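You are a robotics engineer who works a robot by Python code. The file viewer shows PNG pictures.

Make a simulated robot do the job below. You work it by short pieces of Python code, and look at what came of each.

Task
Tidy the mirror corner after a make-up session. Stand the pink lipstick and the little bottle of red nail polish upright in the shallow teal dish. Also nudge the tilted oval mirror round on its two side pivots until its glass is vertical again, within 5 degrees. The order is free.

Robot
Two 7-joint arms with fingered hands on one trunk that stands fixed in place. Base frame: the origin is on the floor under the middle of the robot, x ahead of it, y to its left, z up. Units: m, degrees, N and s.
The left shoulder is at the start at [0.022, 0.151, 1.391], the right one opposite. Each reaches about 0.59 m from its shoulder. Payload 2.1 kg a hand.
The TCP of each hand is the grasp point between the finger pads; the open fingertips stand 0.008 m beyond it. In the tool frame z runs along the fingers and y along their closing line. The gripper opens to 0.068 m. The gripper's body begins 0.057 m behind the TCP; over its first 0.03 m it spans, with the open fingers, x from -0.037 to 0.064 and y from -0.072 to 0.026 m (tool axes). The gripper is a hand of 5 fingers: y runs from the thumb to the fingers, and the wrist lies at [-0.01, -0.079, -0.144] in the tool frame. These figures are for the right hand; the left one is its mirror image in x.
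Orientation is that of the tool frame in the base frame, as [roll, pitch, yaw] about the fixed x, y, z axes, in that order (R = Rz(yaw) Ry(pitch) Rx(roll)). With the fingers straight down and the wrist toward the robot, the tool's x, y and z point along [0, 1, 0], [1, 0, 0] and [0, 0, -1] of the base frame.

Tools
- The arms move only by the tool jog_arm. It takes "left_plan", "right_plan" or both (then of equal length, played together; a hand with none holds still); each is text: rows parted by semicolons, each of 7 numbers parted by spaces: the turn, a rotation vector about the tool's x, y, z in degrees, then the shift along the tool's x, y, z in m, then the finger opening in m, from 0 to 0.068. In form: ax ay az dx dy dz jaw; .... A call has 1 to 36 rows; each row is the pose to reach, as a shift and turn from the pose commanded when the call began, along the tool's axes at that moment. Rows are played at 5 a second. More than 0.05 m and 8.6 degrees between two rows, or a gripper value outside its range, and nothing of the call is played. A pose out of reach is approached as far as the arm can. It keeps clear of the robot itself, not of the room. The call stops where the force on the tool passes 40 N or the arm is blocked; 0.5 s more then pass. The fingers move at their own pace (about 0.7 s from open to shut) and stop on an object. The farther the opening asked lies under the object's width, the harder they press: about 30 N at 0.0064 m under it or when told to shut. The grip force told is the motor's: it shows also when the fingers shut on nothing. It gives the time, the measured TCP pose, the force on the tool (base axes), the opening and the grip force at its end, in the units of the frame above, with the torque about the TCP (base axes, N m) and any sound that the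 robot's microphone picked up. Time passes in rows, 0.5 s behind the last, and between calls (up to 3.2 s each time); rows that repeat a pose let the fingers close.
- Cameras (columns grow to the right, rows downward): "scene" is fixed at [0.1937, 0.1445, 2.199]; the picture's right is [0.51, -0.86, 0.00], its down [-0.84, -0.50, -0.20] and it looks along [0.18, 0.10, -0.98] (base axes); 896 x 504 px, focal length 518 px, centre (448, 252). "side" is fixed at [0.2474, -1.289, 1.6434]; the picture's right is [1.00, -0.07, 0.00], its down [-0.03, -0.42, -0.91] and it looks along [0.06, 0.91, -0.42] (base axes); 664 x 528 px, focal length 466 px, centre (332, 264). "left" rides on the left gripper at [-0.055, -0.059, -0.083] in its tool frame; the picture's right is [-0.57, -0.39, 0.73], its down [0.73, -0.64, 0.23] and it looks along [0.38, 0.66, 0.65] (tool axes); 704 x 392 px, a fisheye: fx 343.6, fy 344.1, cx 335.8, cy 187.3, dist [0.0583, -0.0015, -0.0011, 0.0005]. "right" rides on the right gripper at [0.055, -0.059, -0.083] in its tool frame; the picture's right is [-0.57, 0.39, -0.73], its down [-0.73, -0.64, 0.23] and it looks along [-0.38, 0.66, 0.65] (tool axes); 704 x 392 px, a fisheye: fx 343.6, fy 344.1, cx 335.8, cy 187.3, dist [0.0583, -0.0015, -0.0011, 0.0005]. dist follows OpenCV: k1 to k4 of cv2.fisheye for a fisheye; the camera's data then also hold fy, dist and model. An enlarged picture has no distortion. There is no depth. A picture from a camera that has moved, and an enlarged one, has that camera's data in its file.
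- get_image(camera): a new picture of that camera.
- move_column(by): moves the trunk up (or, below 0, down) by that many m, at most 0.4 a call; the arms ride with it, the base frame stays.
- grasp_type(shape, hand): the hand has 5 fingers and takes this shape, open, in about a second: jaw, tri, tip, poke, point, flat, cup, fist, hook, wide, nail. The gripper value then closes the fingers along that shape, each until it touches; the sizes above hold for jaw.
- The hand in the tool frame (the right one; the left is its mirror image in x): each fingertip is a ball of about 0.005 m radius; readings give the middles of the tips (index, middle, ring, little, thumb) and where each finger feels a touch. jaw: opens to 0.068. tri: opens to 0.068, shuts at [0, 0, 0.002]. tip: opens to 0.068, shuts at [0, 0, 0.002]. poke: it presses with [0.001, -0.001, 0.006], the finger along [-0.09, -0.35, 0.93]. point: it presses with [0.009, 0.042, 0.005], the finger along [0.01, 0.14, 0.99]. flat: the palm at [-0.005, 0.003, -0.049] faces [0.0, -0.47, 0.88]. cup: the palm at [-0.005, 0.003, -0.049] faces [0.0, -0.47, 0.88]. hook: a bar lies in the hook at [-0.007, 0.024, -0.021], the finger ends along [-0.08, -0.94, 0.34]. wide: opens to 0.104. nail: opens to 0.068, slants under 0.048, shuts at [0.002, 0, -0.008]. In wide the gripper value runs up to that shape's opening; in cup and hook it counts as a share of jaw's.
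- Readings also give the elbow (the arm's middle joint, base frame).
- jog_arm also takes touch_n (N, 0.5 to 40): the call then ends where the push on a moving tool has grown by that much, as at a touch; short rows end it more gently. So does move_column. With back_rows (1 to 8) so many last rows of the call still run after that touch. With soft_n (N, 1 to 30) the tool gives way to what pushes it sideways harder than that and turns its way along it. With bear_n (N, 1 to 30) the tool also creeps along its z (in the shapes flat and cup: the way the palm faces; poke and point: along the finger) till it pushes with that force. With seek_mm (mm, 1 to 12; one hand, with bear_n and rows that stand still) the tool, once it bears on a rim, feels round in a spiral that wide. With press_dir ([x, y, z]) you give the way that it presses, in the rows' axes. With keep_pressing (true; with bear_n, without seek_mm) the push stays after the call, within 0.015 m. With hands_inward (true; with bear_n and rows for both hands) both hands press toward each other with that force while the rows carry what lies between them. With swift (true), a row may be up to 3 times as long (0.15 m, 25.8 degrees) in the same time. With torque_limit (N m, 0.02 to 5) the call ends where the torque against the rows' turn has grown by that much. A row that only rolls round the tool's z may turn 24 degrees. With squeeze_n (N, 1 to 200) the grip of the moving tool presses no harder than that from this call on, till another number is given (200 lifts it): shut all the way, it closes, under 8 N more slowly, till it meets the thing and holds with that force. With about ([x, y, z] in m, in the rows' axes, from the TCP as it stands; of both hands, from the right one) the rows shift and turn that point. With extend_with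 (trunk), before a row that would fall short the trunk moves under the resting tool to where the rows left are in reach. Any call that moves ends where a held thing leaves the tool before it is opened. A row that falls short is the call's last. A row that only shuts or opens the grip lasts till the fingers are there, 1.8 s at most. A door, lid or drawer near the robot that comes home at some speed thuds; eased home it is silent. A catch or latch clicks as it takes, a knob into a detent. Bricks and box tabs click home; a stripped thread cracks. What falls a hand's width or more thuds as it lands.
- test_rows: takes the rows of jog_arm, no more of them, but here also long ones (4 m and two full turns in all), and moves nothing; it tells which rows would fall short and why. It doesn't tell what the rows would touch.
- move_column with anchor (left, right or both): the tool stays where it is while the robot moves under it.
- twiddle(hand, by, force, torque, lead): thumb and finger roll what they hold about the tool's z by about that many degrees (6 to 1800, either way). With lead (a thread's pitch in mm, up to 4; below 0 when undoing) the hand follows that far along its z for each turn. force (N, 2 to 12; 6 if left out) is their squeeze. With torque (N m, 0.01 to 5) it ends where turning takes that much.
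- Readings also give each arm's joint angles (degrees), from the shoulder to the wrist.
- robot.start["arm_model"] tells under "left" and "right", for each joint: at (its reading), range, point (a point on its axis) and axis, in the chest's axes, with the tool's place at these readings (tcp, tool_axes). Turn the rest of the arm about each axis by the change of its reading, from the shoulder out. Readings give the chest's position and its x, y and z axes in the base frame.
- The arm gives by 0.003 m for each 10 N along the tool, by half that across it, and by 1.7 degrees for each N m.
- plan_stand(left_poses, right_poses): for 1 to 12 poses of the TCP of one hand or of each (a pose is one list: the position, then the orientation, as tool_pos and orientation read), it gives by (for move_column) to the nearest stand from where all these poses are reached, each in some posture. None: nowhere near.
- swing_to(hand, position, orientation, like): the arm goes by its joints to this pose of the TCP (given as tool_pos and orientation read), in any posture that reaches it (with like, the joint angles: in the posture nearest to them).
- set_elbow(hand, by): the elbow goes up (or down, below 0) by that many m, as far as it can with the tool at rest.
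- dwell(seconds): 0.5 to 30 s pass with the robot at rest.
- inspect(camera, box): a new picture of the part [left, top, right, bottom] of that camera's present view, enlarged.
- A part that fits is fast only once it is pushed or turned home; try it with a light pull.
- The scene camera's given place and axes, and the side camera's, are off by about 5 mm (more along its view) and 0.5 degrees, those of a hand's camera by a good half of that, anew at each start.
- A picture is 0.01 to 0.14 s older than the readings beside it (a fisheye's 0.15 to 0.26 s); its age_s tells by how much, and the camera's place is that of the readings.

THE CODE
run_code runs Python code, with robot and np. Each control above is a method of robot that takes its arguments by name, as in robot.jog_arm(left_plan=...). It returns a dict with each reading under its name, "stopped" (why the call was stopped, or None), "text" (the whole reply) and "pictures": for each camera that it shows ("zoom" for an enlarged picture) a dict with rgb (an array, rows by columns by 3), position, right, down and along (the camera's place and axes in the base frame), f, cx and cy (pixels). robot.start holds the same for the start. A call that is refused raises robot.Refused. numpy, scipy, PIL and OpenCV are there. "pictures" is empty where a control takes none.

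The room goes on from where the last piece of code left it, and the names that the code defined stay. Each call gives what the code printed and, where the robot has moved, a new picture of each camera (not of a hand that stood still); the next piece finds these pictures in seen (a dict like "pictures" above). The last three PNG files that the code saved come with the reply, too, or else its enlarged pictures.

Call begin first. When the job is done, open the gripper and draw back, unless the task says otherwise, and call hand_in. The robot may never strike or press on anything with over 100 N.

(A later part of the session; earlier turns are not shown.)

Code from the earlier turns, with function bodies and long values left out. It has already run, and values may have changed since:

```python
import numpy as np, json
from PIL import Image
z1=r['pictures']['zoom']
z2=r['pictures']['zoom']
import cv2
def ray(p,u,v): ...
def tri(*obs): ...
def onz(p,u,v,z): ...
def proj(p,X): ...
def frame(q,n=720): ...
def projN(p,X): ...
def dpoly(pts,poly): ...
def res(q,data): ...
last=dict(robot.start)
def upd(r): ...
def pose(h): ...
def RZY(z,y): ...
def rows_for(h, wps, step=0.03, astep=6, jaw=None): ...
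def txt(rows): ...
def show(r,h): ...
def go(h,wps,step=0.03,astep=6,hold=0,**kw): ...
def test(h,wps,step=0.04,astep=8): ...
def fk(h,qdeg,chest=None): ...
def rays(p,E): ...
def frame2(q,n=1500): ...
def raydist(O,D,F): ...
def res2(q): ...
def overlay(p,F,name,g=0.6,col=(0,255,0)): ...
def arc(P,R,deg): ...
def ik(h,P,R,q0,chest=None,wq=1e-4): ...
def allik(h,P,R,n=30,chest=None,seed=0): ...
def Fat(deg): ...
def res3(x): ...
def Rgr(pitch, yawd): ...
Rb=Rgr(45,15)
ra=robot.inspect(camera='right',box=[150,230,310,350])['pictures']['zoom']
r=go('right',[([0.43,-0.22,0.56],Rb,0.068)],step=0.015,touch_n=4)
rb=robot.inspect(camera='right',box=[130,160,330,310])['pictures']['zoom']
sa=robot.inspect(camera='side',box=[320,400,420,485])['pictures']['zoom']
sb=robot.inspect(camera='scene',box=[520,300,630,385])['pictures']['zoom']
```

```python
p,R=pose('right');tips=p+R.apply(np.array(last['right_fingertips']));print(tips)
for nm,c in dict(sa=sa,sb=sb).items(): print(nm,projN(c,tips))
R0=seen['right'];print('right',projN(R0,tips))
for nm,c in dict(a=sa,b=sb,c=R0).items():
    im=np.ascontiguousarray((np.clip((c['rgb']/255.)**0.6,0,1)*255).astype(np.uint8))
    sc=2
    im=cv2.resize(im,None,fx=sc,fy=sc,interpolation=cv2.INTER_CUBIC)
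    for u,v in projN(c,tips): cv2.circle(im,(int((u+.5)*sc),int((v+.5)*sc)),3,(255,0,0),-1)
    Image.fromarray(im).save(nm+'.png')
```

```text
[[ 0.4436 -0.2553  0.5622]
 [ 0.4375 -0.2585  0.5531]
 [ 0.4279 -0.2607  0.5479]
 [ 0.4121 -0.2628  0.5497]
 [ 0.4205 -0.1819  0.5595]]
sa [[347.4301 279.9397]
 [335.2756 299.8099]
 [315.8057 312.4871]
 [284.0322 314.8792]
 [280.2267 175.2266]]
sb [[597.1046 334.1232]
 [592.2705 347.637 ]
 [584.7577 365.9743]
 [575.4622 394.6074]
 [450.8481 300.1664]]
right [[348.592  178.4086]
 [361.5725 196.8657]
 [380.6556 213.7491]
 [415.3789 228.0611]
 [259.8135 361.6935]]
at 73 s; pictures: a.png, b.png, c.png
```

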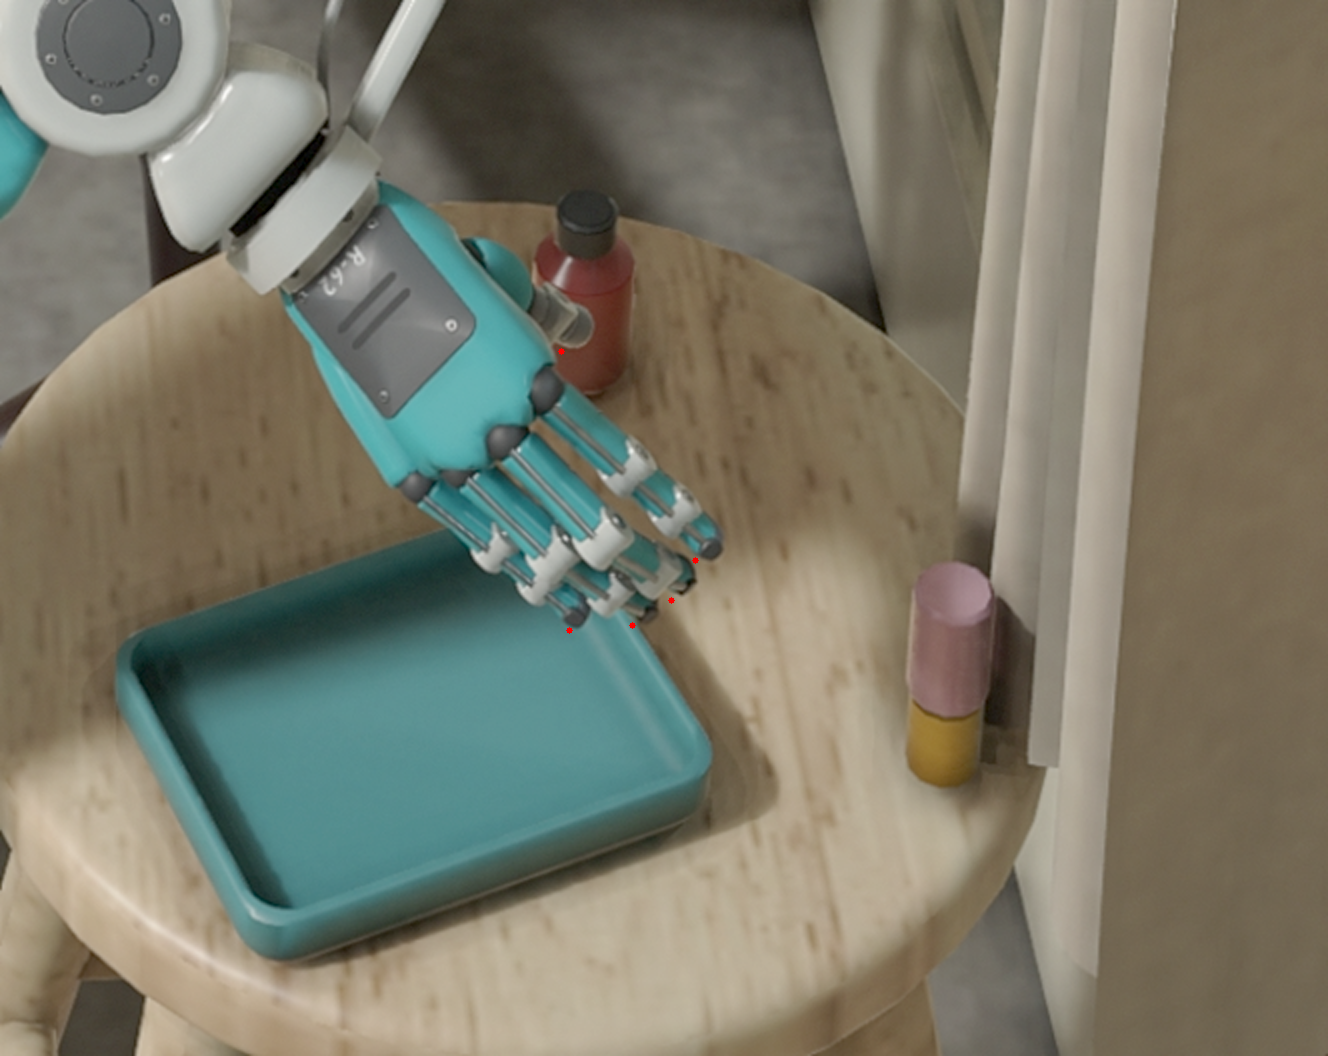

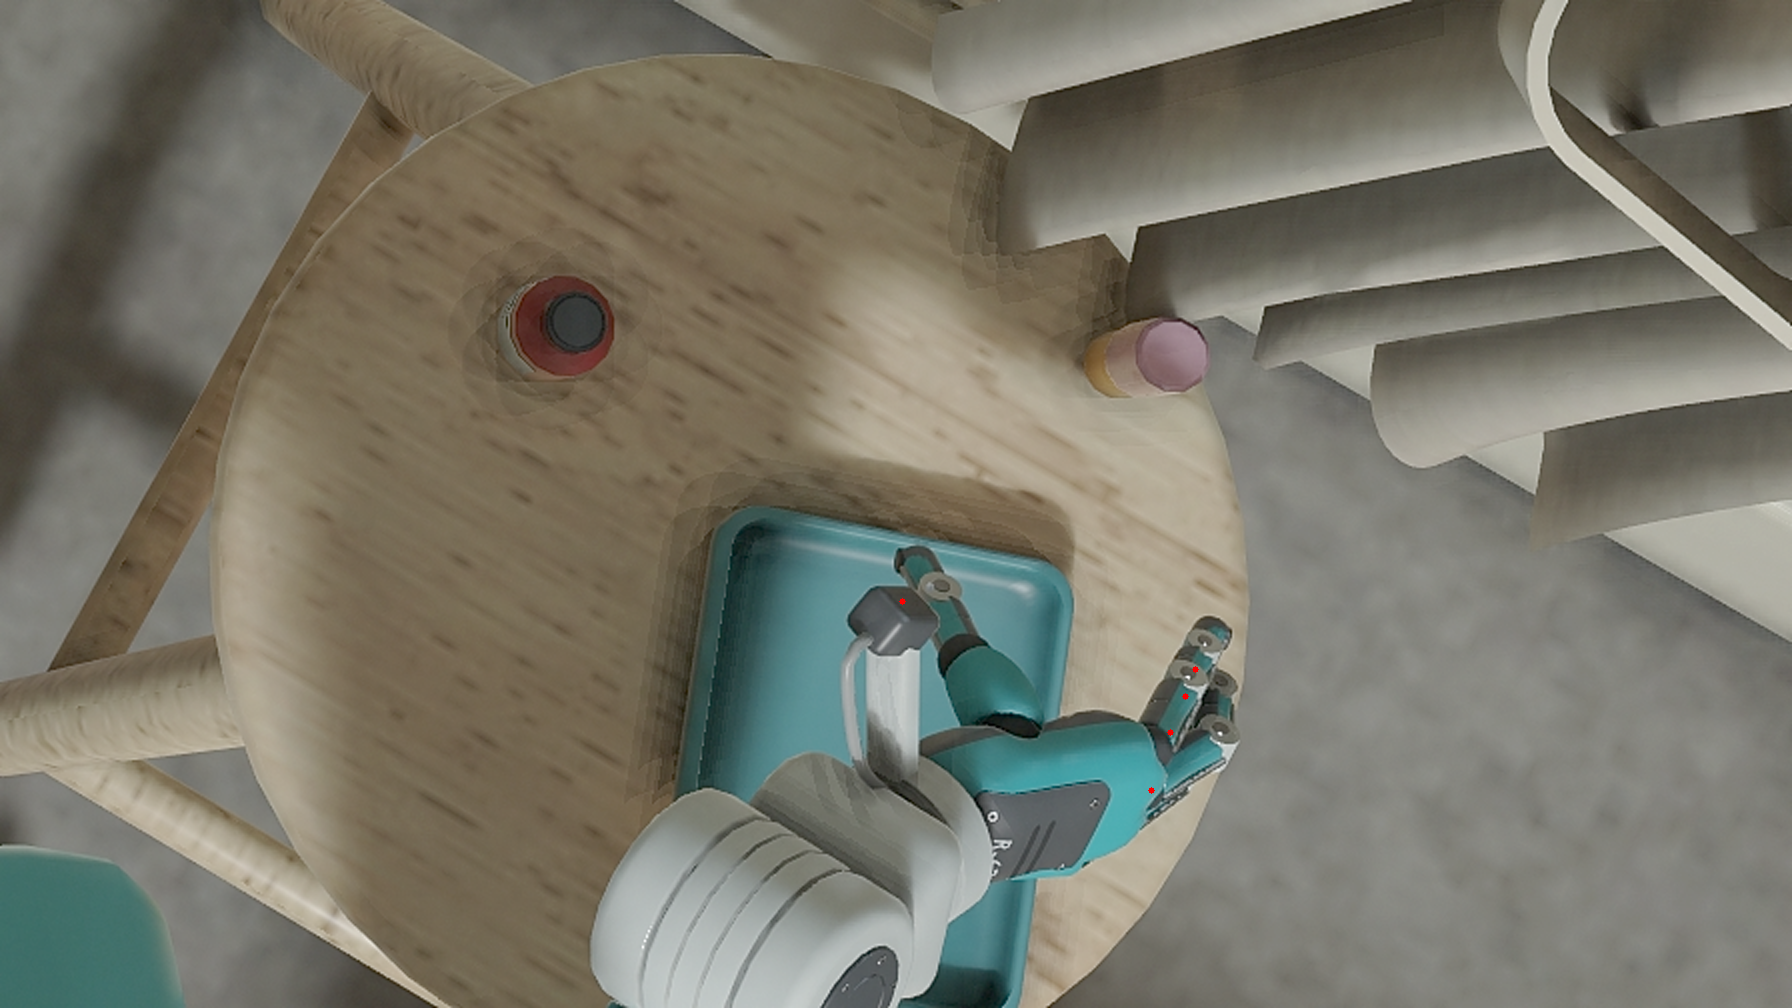

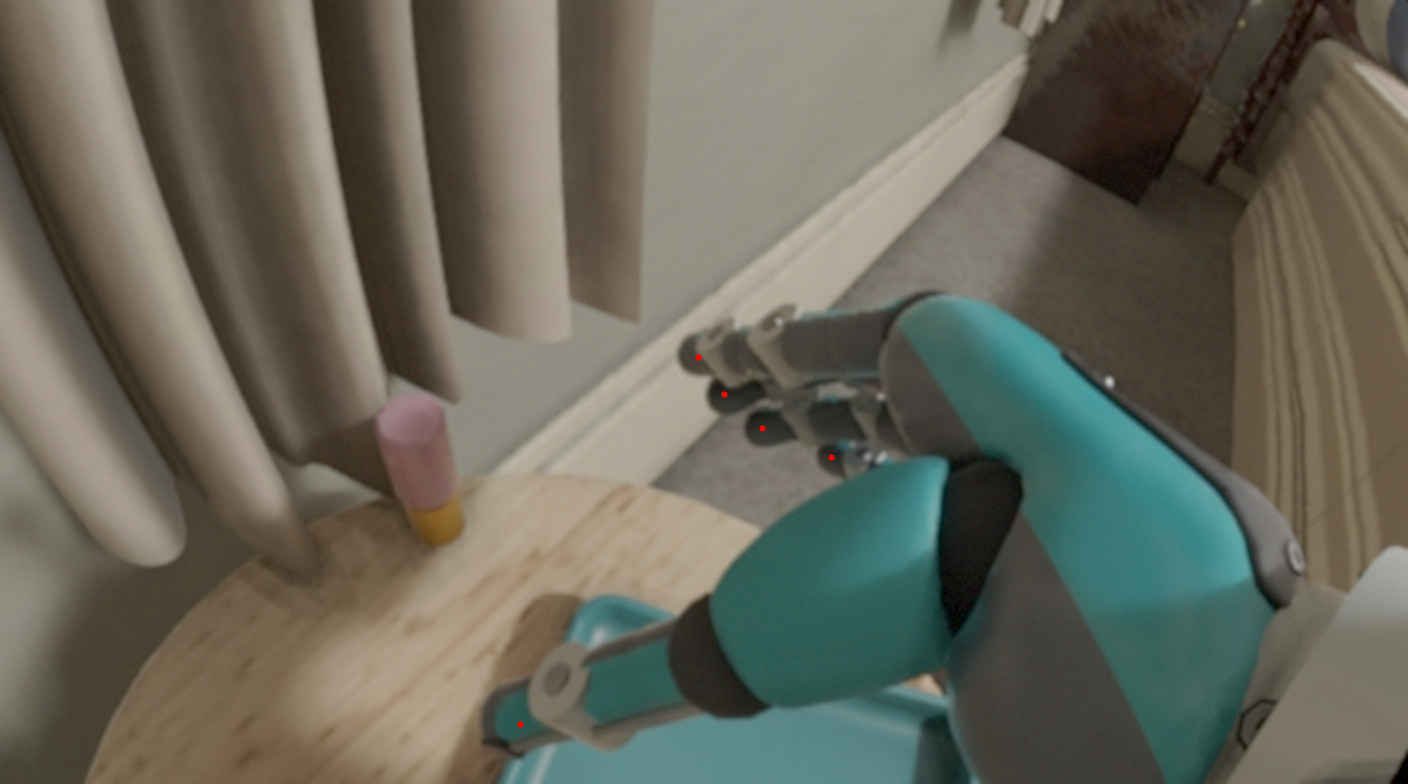

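```python
def cal(c):
    c=dict(c)
    if c['position'][2]>2.1: d=np.array([7,-18])/sb['f']
    else: d=np.array([4.5,-9.5])/sa['f']
    c['cx']=c['cx']+d[0]*c['f'];c['cy']=c['cy']+d[1]*c['f'];return c
SA,SB,Z1,Z2=cal(sa),cal(sb),cal(z1),cal(z2)
print('lip top',tri((SA,476,295.5),(SB,586,177),(ra,371,255),(rb,309,253)))
print('lip top fixed',tri((SA,476,295.5),(SB,586,177)))
print('lip base',tri((SA,471,378),(SB,558,182),(ra,398,368),(rb,353,423)))
print('pol top',tri((SA,293,105),(SB,288,161)), tri((Z1,355,176),(Z2,352,88)))
print('pol base',tri((Z1,345,179),(Z2,349,152)))
for a,b in [((412,245),(333,216)),((529,266),(403,325)),((510,424),(217,398)),((387,402),(155,275))]: print('dish',tri((Z1,*a),(Z2,*b)))
print('fold tip',tri((SB,629,182),(ra,430,205),(rb,388,230)))
print('fold2',tri((SB,770,272),(ra,683,52),(rb,673,105)))
print('fold stool',tri((SB,503,125),(ra,222,461),(rb,128,522)))
```

```text
lip top (array([ 0.5125, -0.2263,  0.5101]), [0.0004, 0.0008, 0.0008, 0.0002])
lip top fixed (array([ 0.5128, -0.2257,  0.5097]), [0.0, 0.0])
lip base (array([ 0.5127, -0.2259,  0.4525]), [0.0008, 0.0004, 0.0009, 0.0003])
pol top (array([ 0.4388, -0.0826,  0.5056]), [0.0005, 0.0005]) (array([ 0.4392, -0.0818,  0.5059]), [0.0005, 0.0005])
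pol base (array([ 0.4396, -0.0831,  0.4531]), [0.0006, 0.0006])
dish (array([ 0.4197, -0.1508,  0.4678]), [0.0001, 0.0001])
dish (array([ 0.4514, -0.2371,  0.4674]), [0.0009, 0.0009])
dish (array([ 0.3375, -0.2801,  0.4664]), [0.0012, 0.0012])
dish (array([ 0.3053, -0.1903,  0.4687]), [0.0007, 0.0007])
fold tip (array([ 0.528 , -0.2535,  0.4803]), [0.0003, 0.0005, 0.0005])
fold2 (array([ 0.5276, -0.3519,  0.4519]), [0.002, 0.0014, 0.0013])
fold stool (array([ 0.5246, -0.1838,  0.4553]), [0.0004, 0.001, 0.0006])
at 73 s; pictures: none, as the robot has not moved
```

```python
r=upd(robot.grasp_type(shape='tri',hand='right'));print(r['right_fingertips'],r['right_width'])
for j in (0.045,0.021):
    r=upd(robot.jog_arm(right_plan='0 0 0 0 0 0 %f;0 0 0 0 0 0 %f'%(j,j)));print(j,r['right_fingertips'],r['right_width'])
sa2=robot.inspect(camera='side',box=[320,400,420,485])['pictures']['zoom']
```

```text
[[0.006, 0.0384, 0.0017], [-0.0058, 0.0387, 0.0035], [-0.0176, -0.0055, -0.0329], [-0.0239, -0.0059, -0.0364], [-0.0006, -0.0388, 0.0008]] 0.0643
0.045 [[0.0057, 0.0271, 0.0021], [-0.0066, 0.0272, 0.0019], [-0.0178, -0.0051, -0.0362], [-0.0236, -0.0052, -0.0412], [-0.0004, -0.0271, 0.0017]] 0.043
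0.021 [[0.0053, 0.0121, 0.0016], [-0.0058, 0.0127, 0.0017], [-0.0164, -0.0039, -0.0374], [-0.0248, -0.006, -0.0416], [0.0001, -0.0117, 0.0017]] 0.0183
at 77 s; pictures: scene, right, side, 087_zoom.png
```

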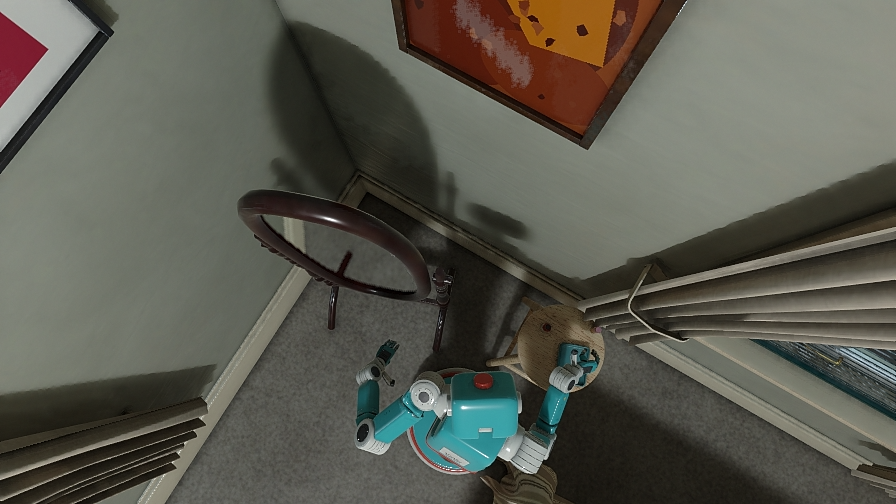

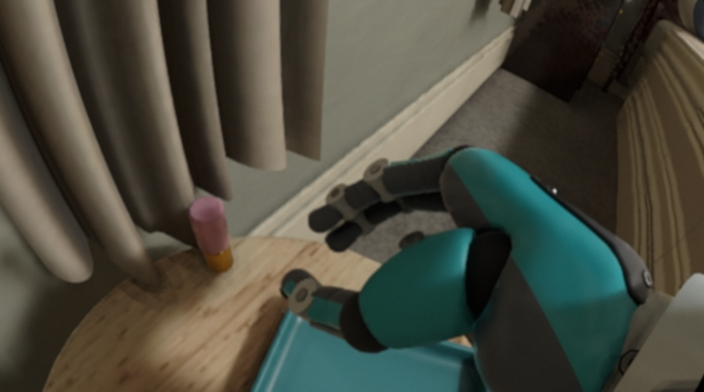

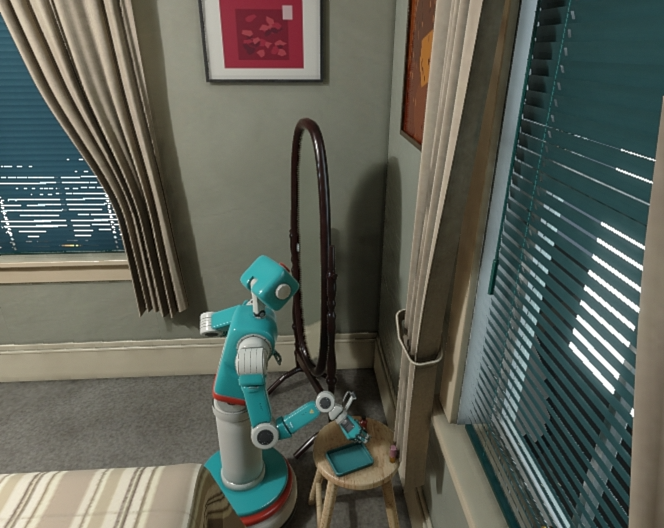

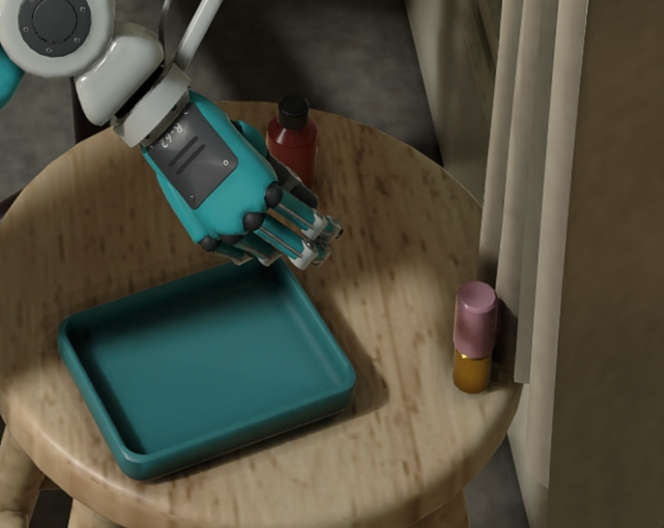

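```python
LIP=np.array([0.5125,-0.2261,0.494]);RL=Rgr(55,5);zL=RL.as_matrix()[:,2];fw=np.array([np.cos(np.radians(5)),np.sin(np.radians(5)),0])
PL=LIP-0.0015*zL
pre=PL-0.04*fw+np.array([0,0,0.015])
r=test('right',[(pre,RL,0.046),(PL,RL,0.046),(PL+[-0.004,0,0.04],RL,0.046),([0.4065,-0.21,0.53],RL,0.046),([0.4065,-0.21,0.495],RL,0.046)])
if 'every row' in r['text']:
    r=go('right',[([0.445,-0.228,0.545],RL,0.046),(pre,RL,0.046)],step=0.01,astep=3,touch_n=3,hold=1)
    rc=robot.inspect(camera='right',box=[160,130,400,370])['pictures']['zoom']
    sa=cal(robot.inspect(camera='side',box=[340,410,420,480])['pictures']['zoom'])
    sb=cal(robot.inspect(camera='scene',box=[540,300,630,360])['pictures']['zoom'])
```

```text
10 every row is in reach
right fingertips at the last pose, as now bent (base frame): [[0.412, -0.222, 0.498], [0.406, -0.224, 0.489], [0.366, -0.209, 0.503], [0.359, -0.209, 0.499], [0.406, -0.199, 0.495]]
t 80.0 stopped None
  tool_pos [0.4712, -0.2316, 0.51];  orientation [179.6, -55.0, 5.7];  ft_force [-0.5, -0.4, 0.4];  wrist_torque [-0.01, 0.01, -0.01];  width 0.0451;  grip_force 0.2;  joint angles [24.6, 11.3, -8.7, 91.8, -38.4, -56.3, 126.6];  elbow [0.1375, -0.1877, 0.5851];
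   right joints allow a turn about the tool's z of: [220.0, -210.0] | trunk travel left (down, up): [-0.04, 0.864] | chest position: [0.0703, 0.0006, 0.8005]
at 80 s; pictures: scene, right, side, 091_zoom.png, 092_zoom.png, 093_zoom.png
```

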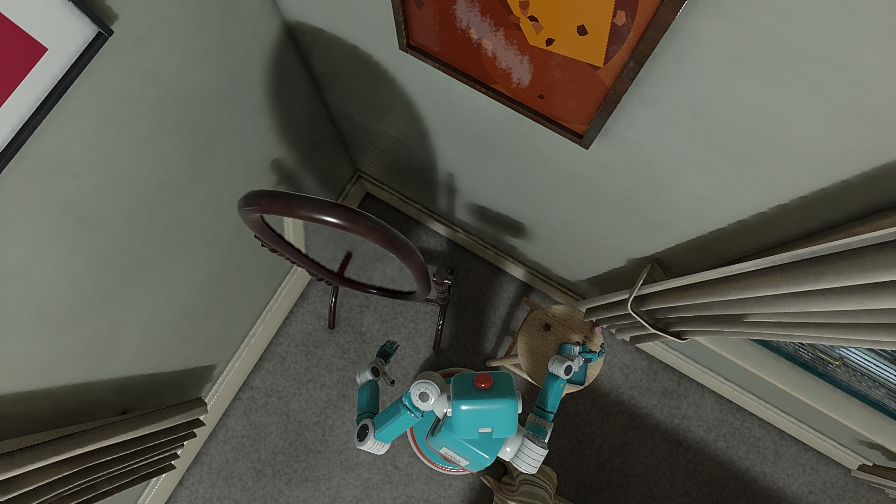

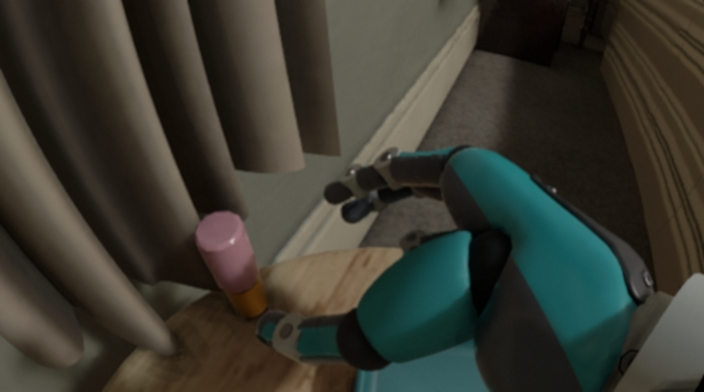

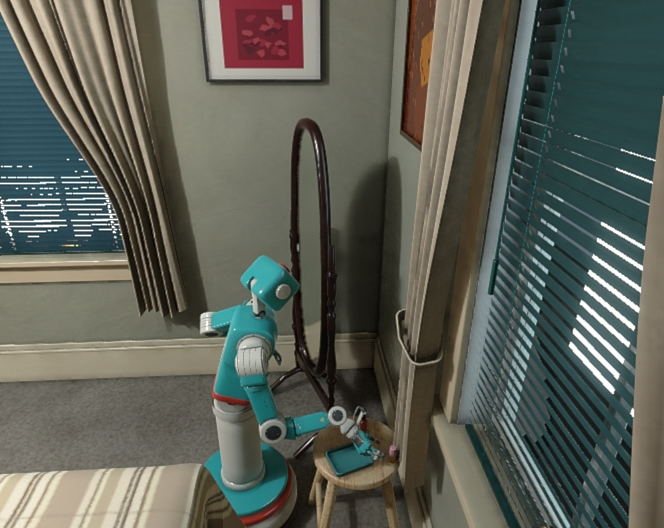

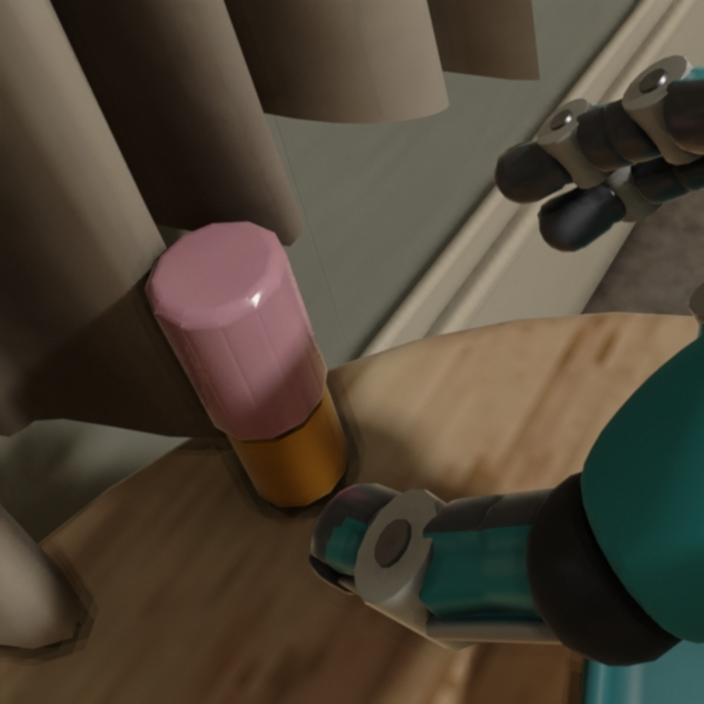

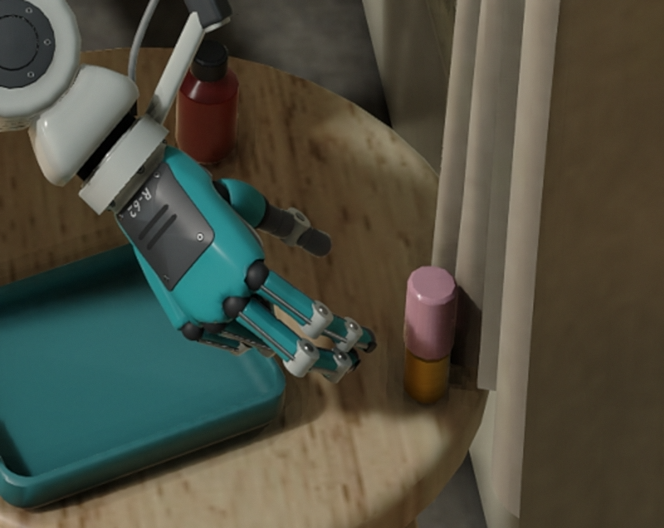

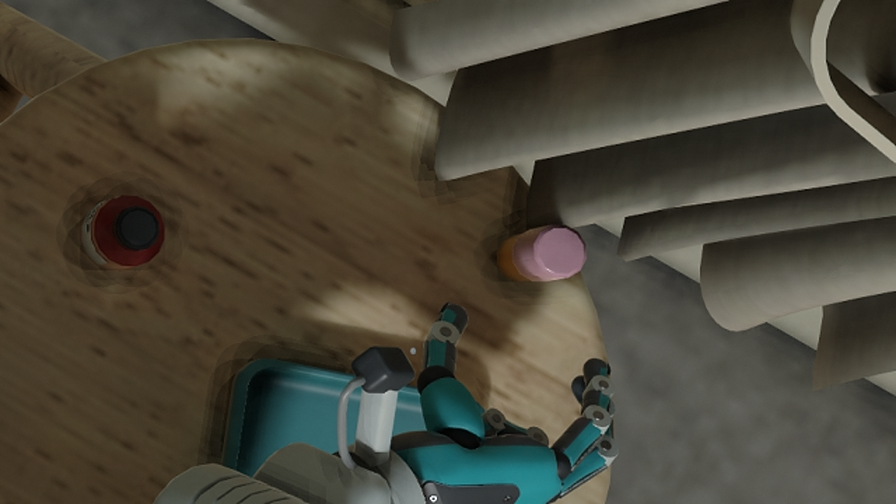

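```python
print('lip top',tri((sa,432,283),(sb,560,251),(rc,216,270),(rb,309,253)))
p,R=pose('right');tips=p+R.apply(np.array(last['right_fingertips']));print(projN(sa,tips)[[0,1,4]],projN(sb,tips)[[0,1,4]])
r=go('right',[(PL-0.022*fw+[0,0,0.003],RL,0.044),(PL-0.008*fw,RL,0.044)],step=0.004,touch_n=2.5,hold=1)
def look(sbox=[340,410,420,480],cbox=[540,300,630,360],rbox=[200,130,440,370]):
    global rc,sa,sb
    rc=robot.inspect(camera='right',box=rbox)['pictures']['zoom']
    sa=cal(robot.inspect(camera='side',box=sbox)['pictures']['zoom'])
    sb=cal(robot.inspect(camera='scene',box=cbox)['pictures']['zoom'])
look()
```

```text
lip top (array([ 0.5131, -0.2254,  0.5092]), [0.0003, 0.0006, 0.0018, 0.0014])
[[364.8562 346.5253]
 [348.0075 366.509 ]
 [322.3514 249.1806]] [[598.8424 371.6716]
 [587.161  389.4075]
 [457.5407 315.7084]]
t 82.4 stopped None
  tool_pos [0.5042, -0.2257, 0.4945];  orientation [-179.9, -54.8, 4.6];  ft_force [0.4, -0.3, 0.6];  wrist_torque [0.0, 0.03, -0.01];  width 0.0439;  grip_force 0.0;  joint angles [34.3, 10.7, -13.0, 75.6, -41.0, -53.1, 134.1];  elbow [0.1709, -0.186, 0.5969];
   right joints allow a turn about the tool's z of: [200.0, -220.0] | trunk travel left (down, up): [-0.04, 0.864] | chest position: [0.0705, 0.0006, 0.8005]
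at 82 s; pictures: scene, right, side, 096_zoom.png, 097_zoom.png, 098_zoom.png
```

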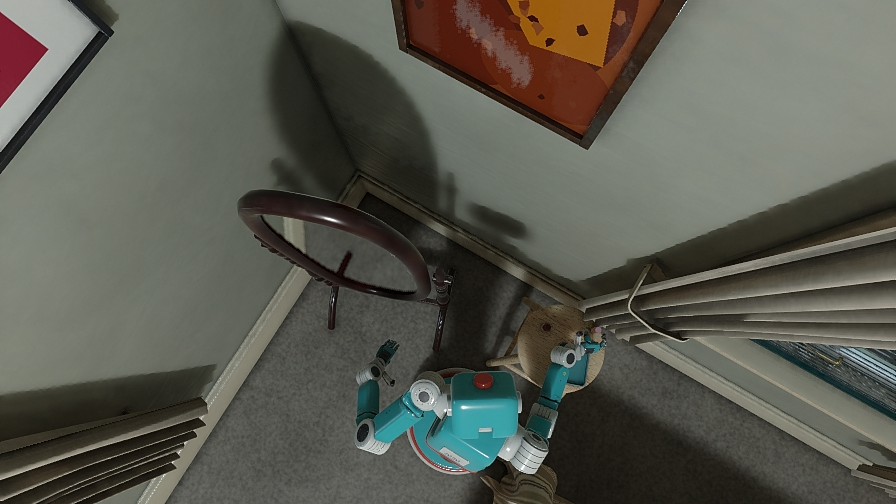

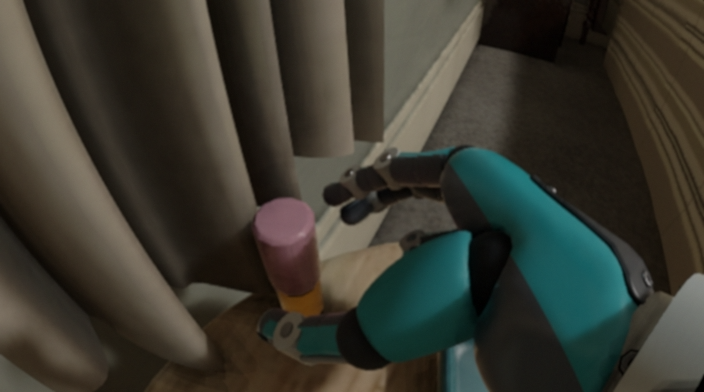

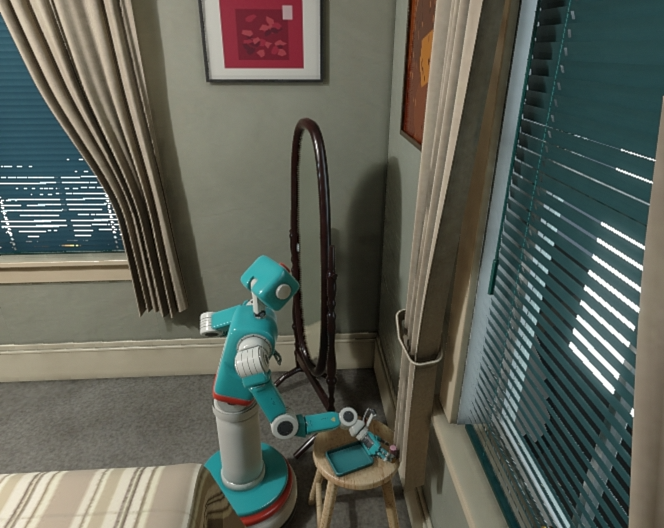

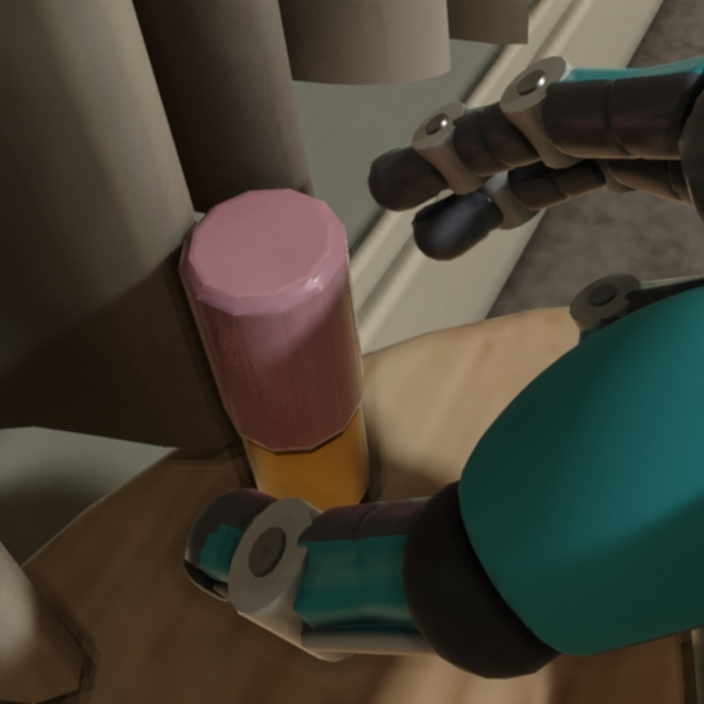

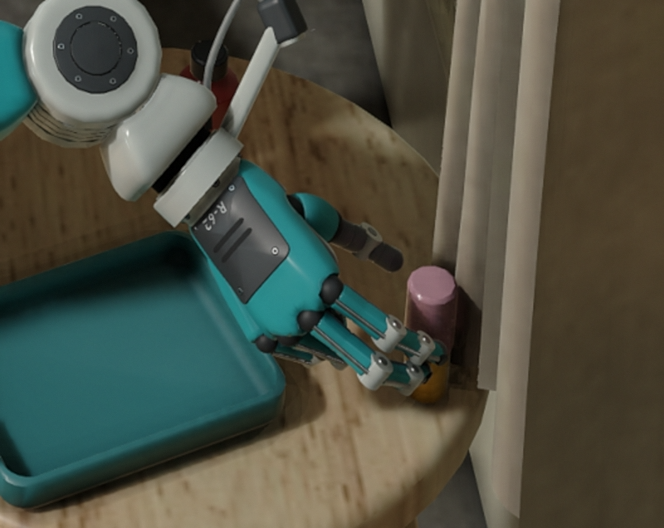

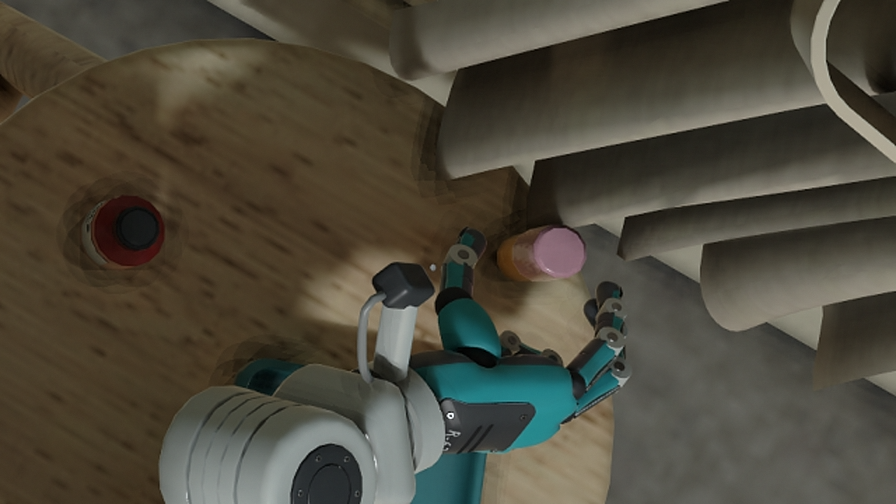

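```python
X,e=tri((sa,432,283),(sb,560,251),(rc,265,249));print(X,e)
print(onz(rc,265,249,0.5098))
LIP=np.array([X[0],X[1],0.494]);PL=LIP-0.0015*zL
r=go('right',[(PL,RL,0.044)],step=0.003,touch_n=2.5,hold=1)
p,R=pose('right')
r=upd(robot.jog_arm(right_plan='0 0 0 0 0 0 0.036;0 0 0 0 0 0 0.031;0 0 0 0 0 0 0.031'));show(r,'right');print(r['right_fingertips'])
look()
```

```text
[ 0.5145 -0.2251  0.51  ] [0.0008, 0.0014, 0.0006]
[ 0.5139 -0.2249  0.5098]
t 83.8 stopped None
  tool_pos [0.5129, -0.2258, 0.4957];  orientation [-179.5, -55.0, 4.3];  ft_force [-1.7, -0.4, 0.1];  wrist_torque [0.0, 0.02, -0.04];  width 0.0439;  grip_force 0.1;  joint angles [36.9, 11.2, -14.8, 72.2, -40.7, -52.8, 136.3];  elbow [0.1801, -0.1889, 0.6015];
   right_touch: [[0.0082, 0.0294, 0.0073], -, -, -, -] | right joints allow a turn about the tool's z of: [200.0, -220.0] | trunk travel left (down, up): [-0.04, 0.864] | chest position: [0.0702, 0.0006, 0.8006]
t 85.2 stopped None
  tool_pos [0.5131, -0.2254, 0.4957];  orientation [-179.5, -55.0, 4.4];  ft_force [-2.3, 1.0, 0.3];  wrist_torque [-0.02, 0.01, -0.07];  width 0.0308;  grip_force 0.1;  joint angles [37.0, 11.2, -14.8, 72.2, -40.7, -52.8, 136.3];  elbow [0.1801, -0.1889, 0.6015];
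   right_touch: [[0.0083, 0.021, 0.0084], -, -, -, -] | right joints allow a turn about the tool's z of: [200.0, -220.0] | trunk travel left (down, up): [-0.04, 0.864] | chest position: [0.0703, 0.0007, 0.8006]
[[0.0059, 0.0192, 0.0023], [-0.0063, 0.0198, 0.0035], [-0.0169, -0.0052, -0.037], [-0.0242, -0.0051, -0.0403], [0.0001, -0.0212, 0.001]]
at 85 s; pictures: scene, right, side, 102_zoom.png, 103_zoom.png, 104_zoom.png
```

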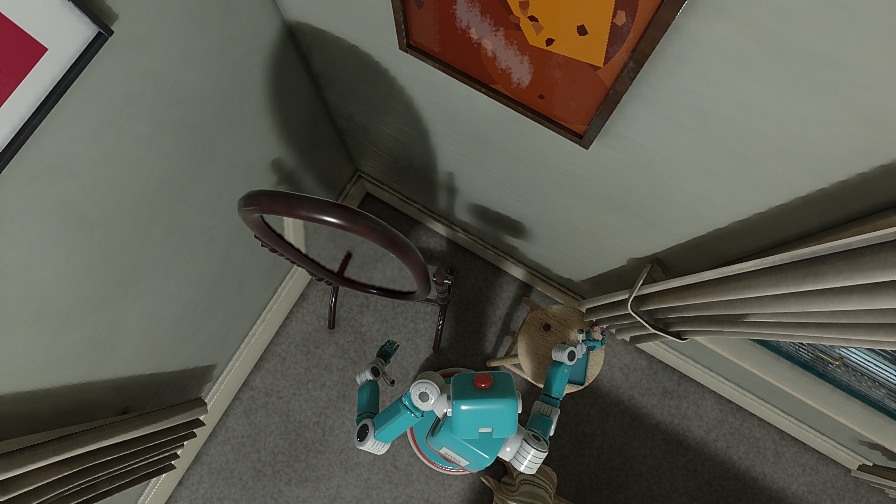

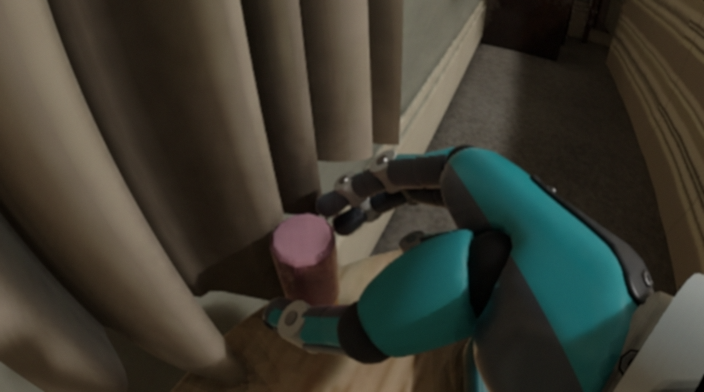

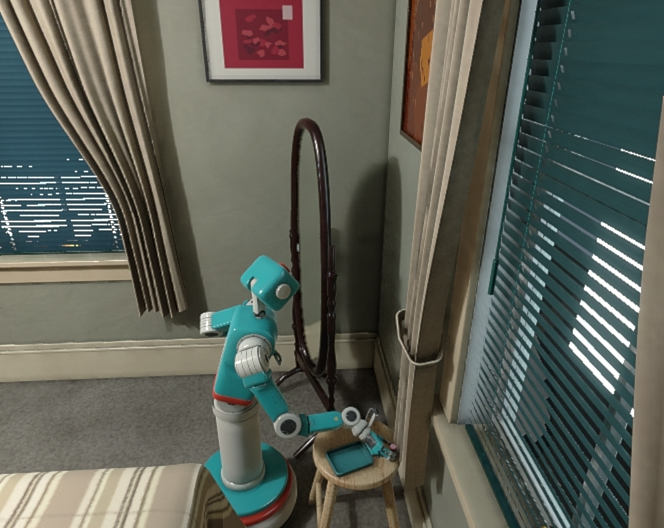

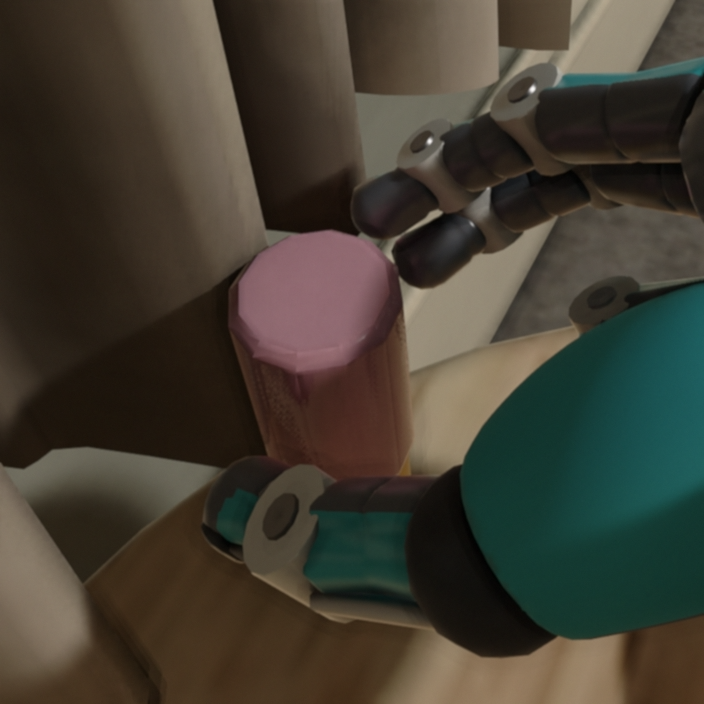

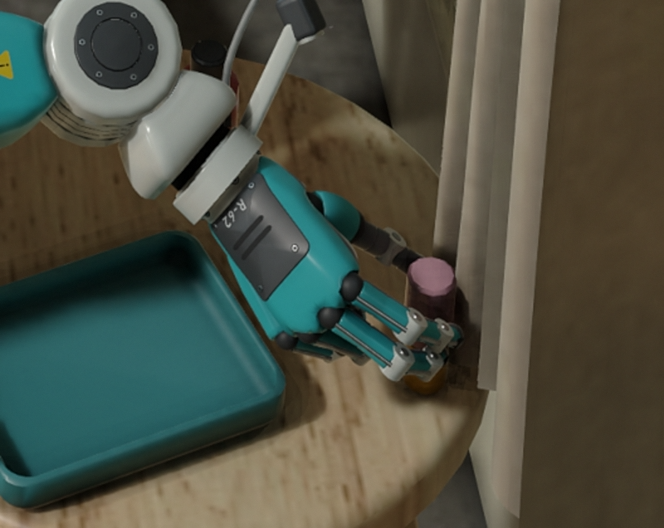

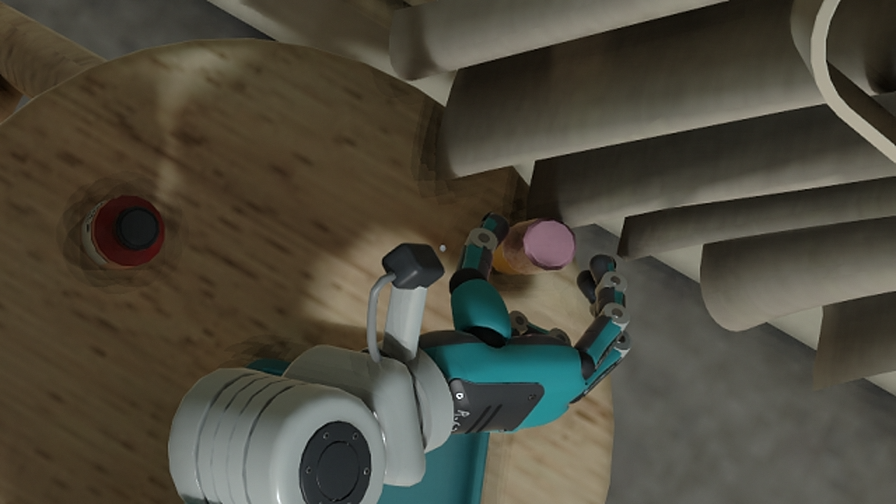

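```python
X,e=tri((sa,432,274),(sb,549,244),(rc,316,293));print(X,e)
print(onz(rc,316,293,0.5098), onz(sb,549,244,0.5098),onz(sa,432,274,0.5098))
p,R=pose('right');print('in tool',R.inv().apply(np.array([X[0],X[1],p[2]])-p))
Image.fromarray((np.clip((sb['rgb'][150:400,400:700]/255.)**0.6,0,1)*255).astype(np.uint8)).resize((1200,1000),Image.LANCZOS).save('a.png')
Image.fromarray((np.clip((sa['rgb'][200:450,300:550]/255.)**0.55,0,1)*255).astype(np.uint8)).resize((1000,1000),Image.LANCZOS).save('b.png')
```

```text
[ 0.5146 -0.2206  0.5101] [0.0004, 0.0014, 0.0015]
[ 0.5132 -0.2207  0.5098] [ 0.5161 -0.2206  0.5098] [ 0.5147 -0.2198  0.5098]
in tool [ 0.0011 -0.0047  0.0016]
at 85 s; pictures: a.png, b.png
```

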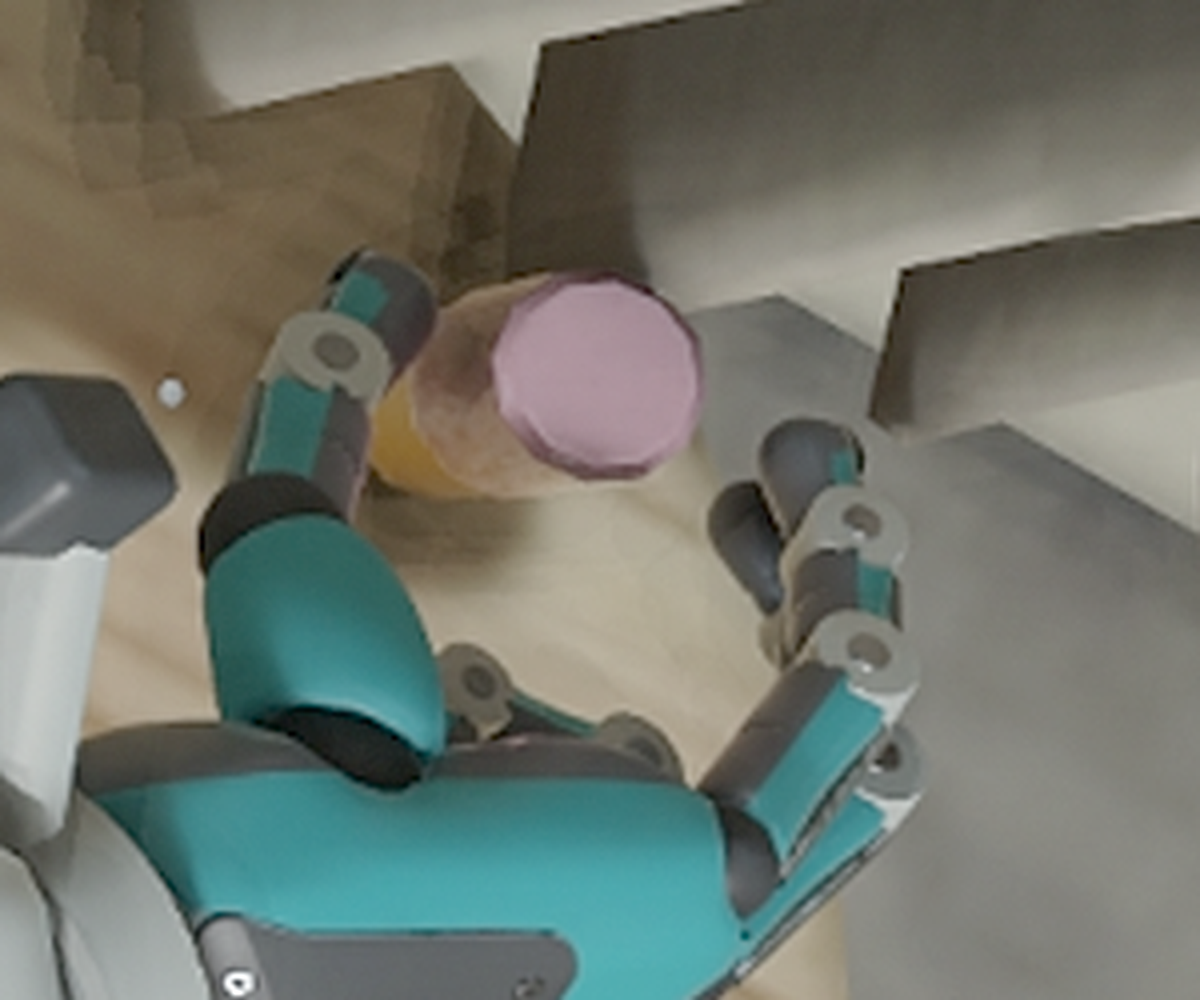

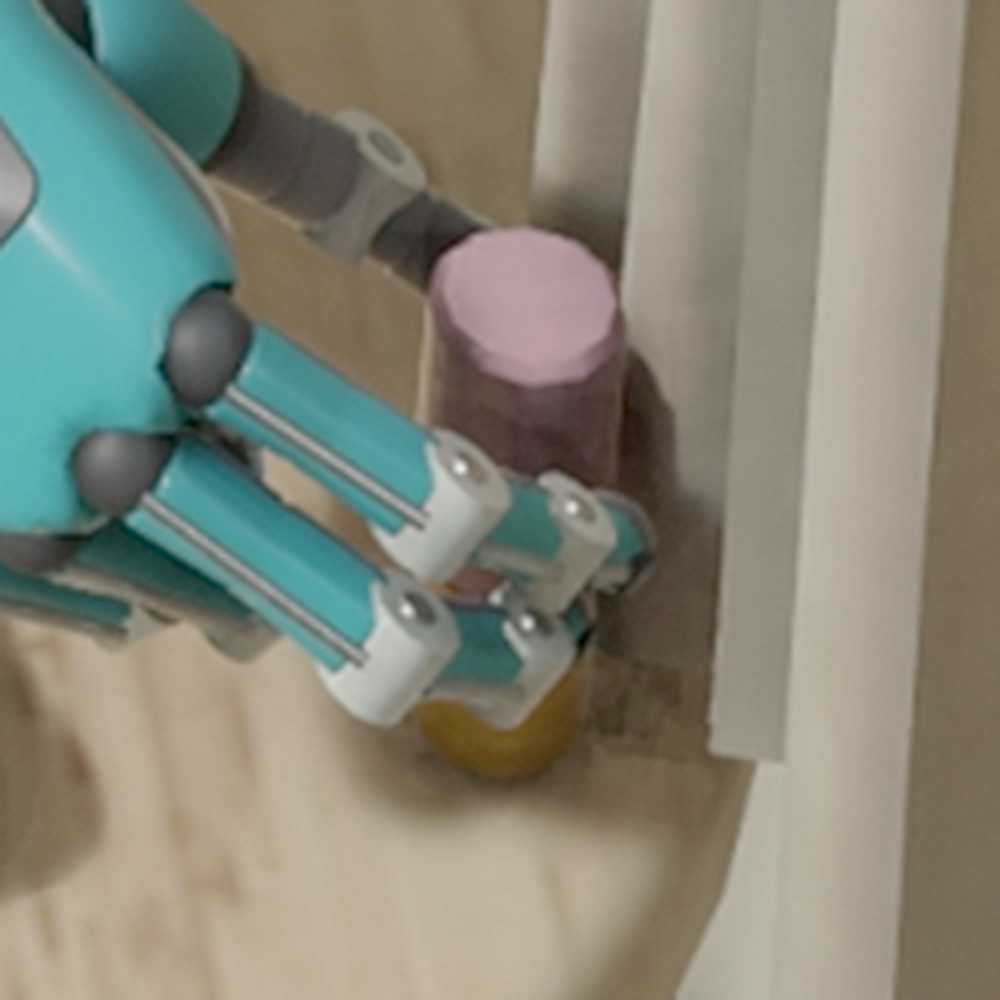

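```python
RL=Rgr(55,-1);zL=RL.as_matrix()[:,2]
PL=np.array([0.5139,-0.2210,0.4945])-0.0018*zL
r=go('right',[(PL,RL,0.031)],step=0.002,astep=1.5,hold=2,squeeze_n=5)
r=upd(robot.jog_arm(right_plan='0 0 0 0 0 0 0;0 0 0 0 0 0 0;0 0 0 0 0 0 0',squeeze_n=5));show(r,'right');print(r['right_fingertips'])
look()
```

```text
t 86.5 stopped None
  tool_pos [0.5113, -0.2209, 0.4953];  orientation [179.6, -55.2, -0.3];  ft_force [-0.1, 0.1, 1.0];  wrist_torque [0.02, 0.02, 0.0];  width 0.0297;  grip_force 0.0;  joint angles [39.1, 7.4, -14.7, 68.4, -47.0, -57.3, 141.2];  elbow [0.187, -0.1716, 0.6041];
   right joints allow a turn about the tool's z of: [210.0, -220.0] | trunk travel left (down, up): [-0.04, 0.864] | chest position: [0.0705, 0.0007, 0.8006]
t 88.0 stopped None
  tool_pos [0.5112, -0.221, 0.4954];  orientation [179.8, -55.2, -0.4];  ft_force [-0.2, -0.7, 1.1];  wrist_torque [-0.02, 0.01, 0.0];  width 0.012;  grip_force 4.5;  joint angles [39.1, 7.4, -14.7, 68.4, -47.0, -57.3, 141.1];  elbow [0.1899, -0.1763, 0.6029];
   right_touch: [[0.0065, 0.0075, 0.0035], [-0.0071, 0.0077, 0.0025], -, -, [-0.0006, -0.0107, 0.002]] | right joints allow a turn about the tool's z of: [210.0, -220.0] | trunk travel left (down, up): [-0.04, 0.864] | chest position: [0.0705, 0.0007, 0.8006]
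[[0.0059, 0.0114, 0.0028], [-0.0055, 0.0111, 0.0035], [-0.0158, -0.0045, -0.04], [-0.0237, -0.0047, -0.0432], [-0.0003, -0.0134, 0.0018]]
at 88 s; pictures: scene, right, side, 108_zoom.png, 109_zoom.png, 110_zoom.png
```

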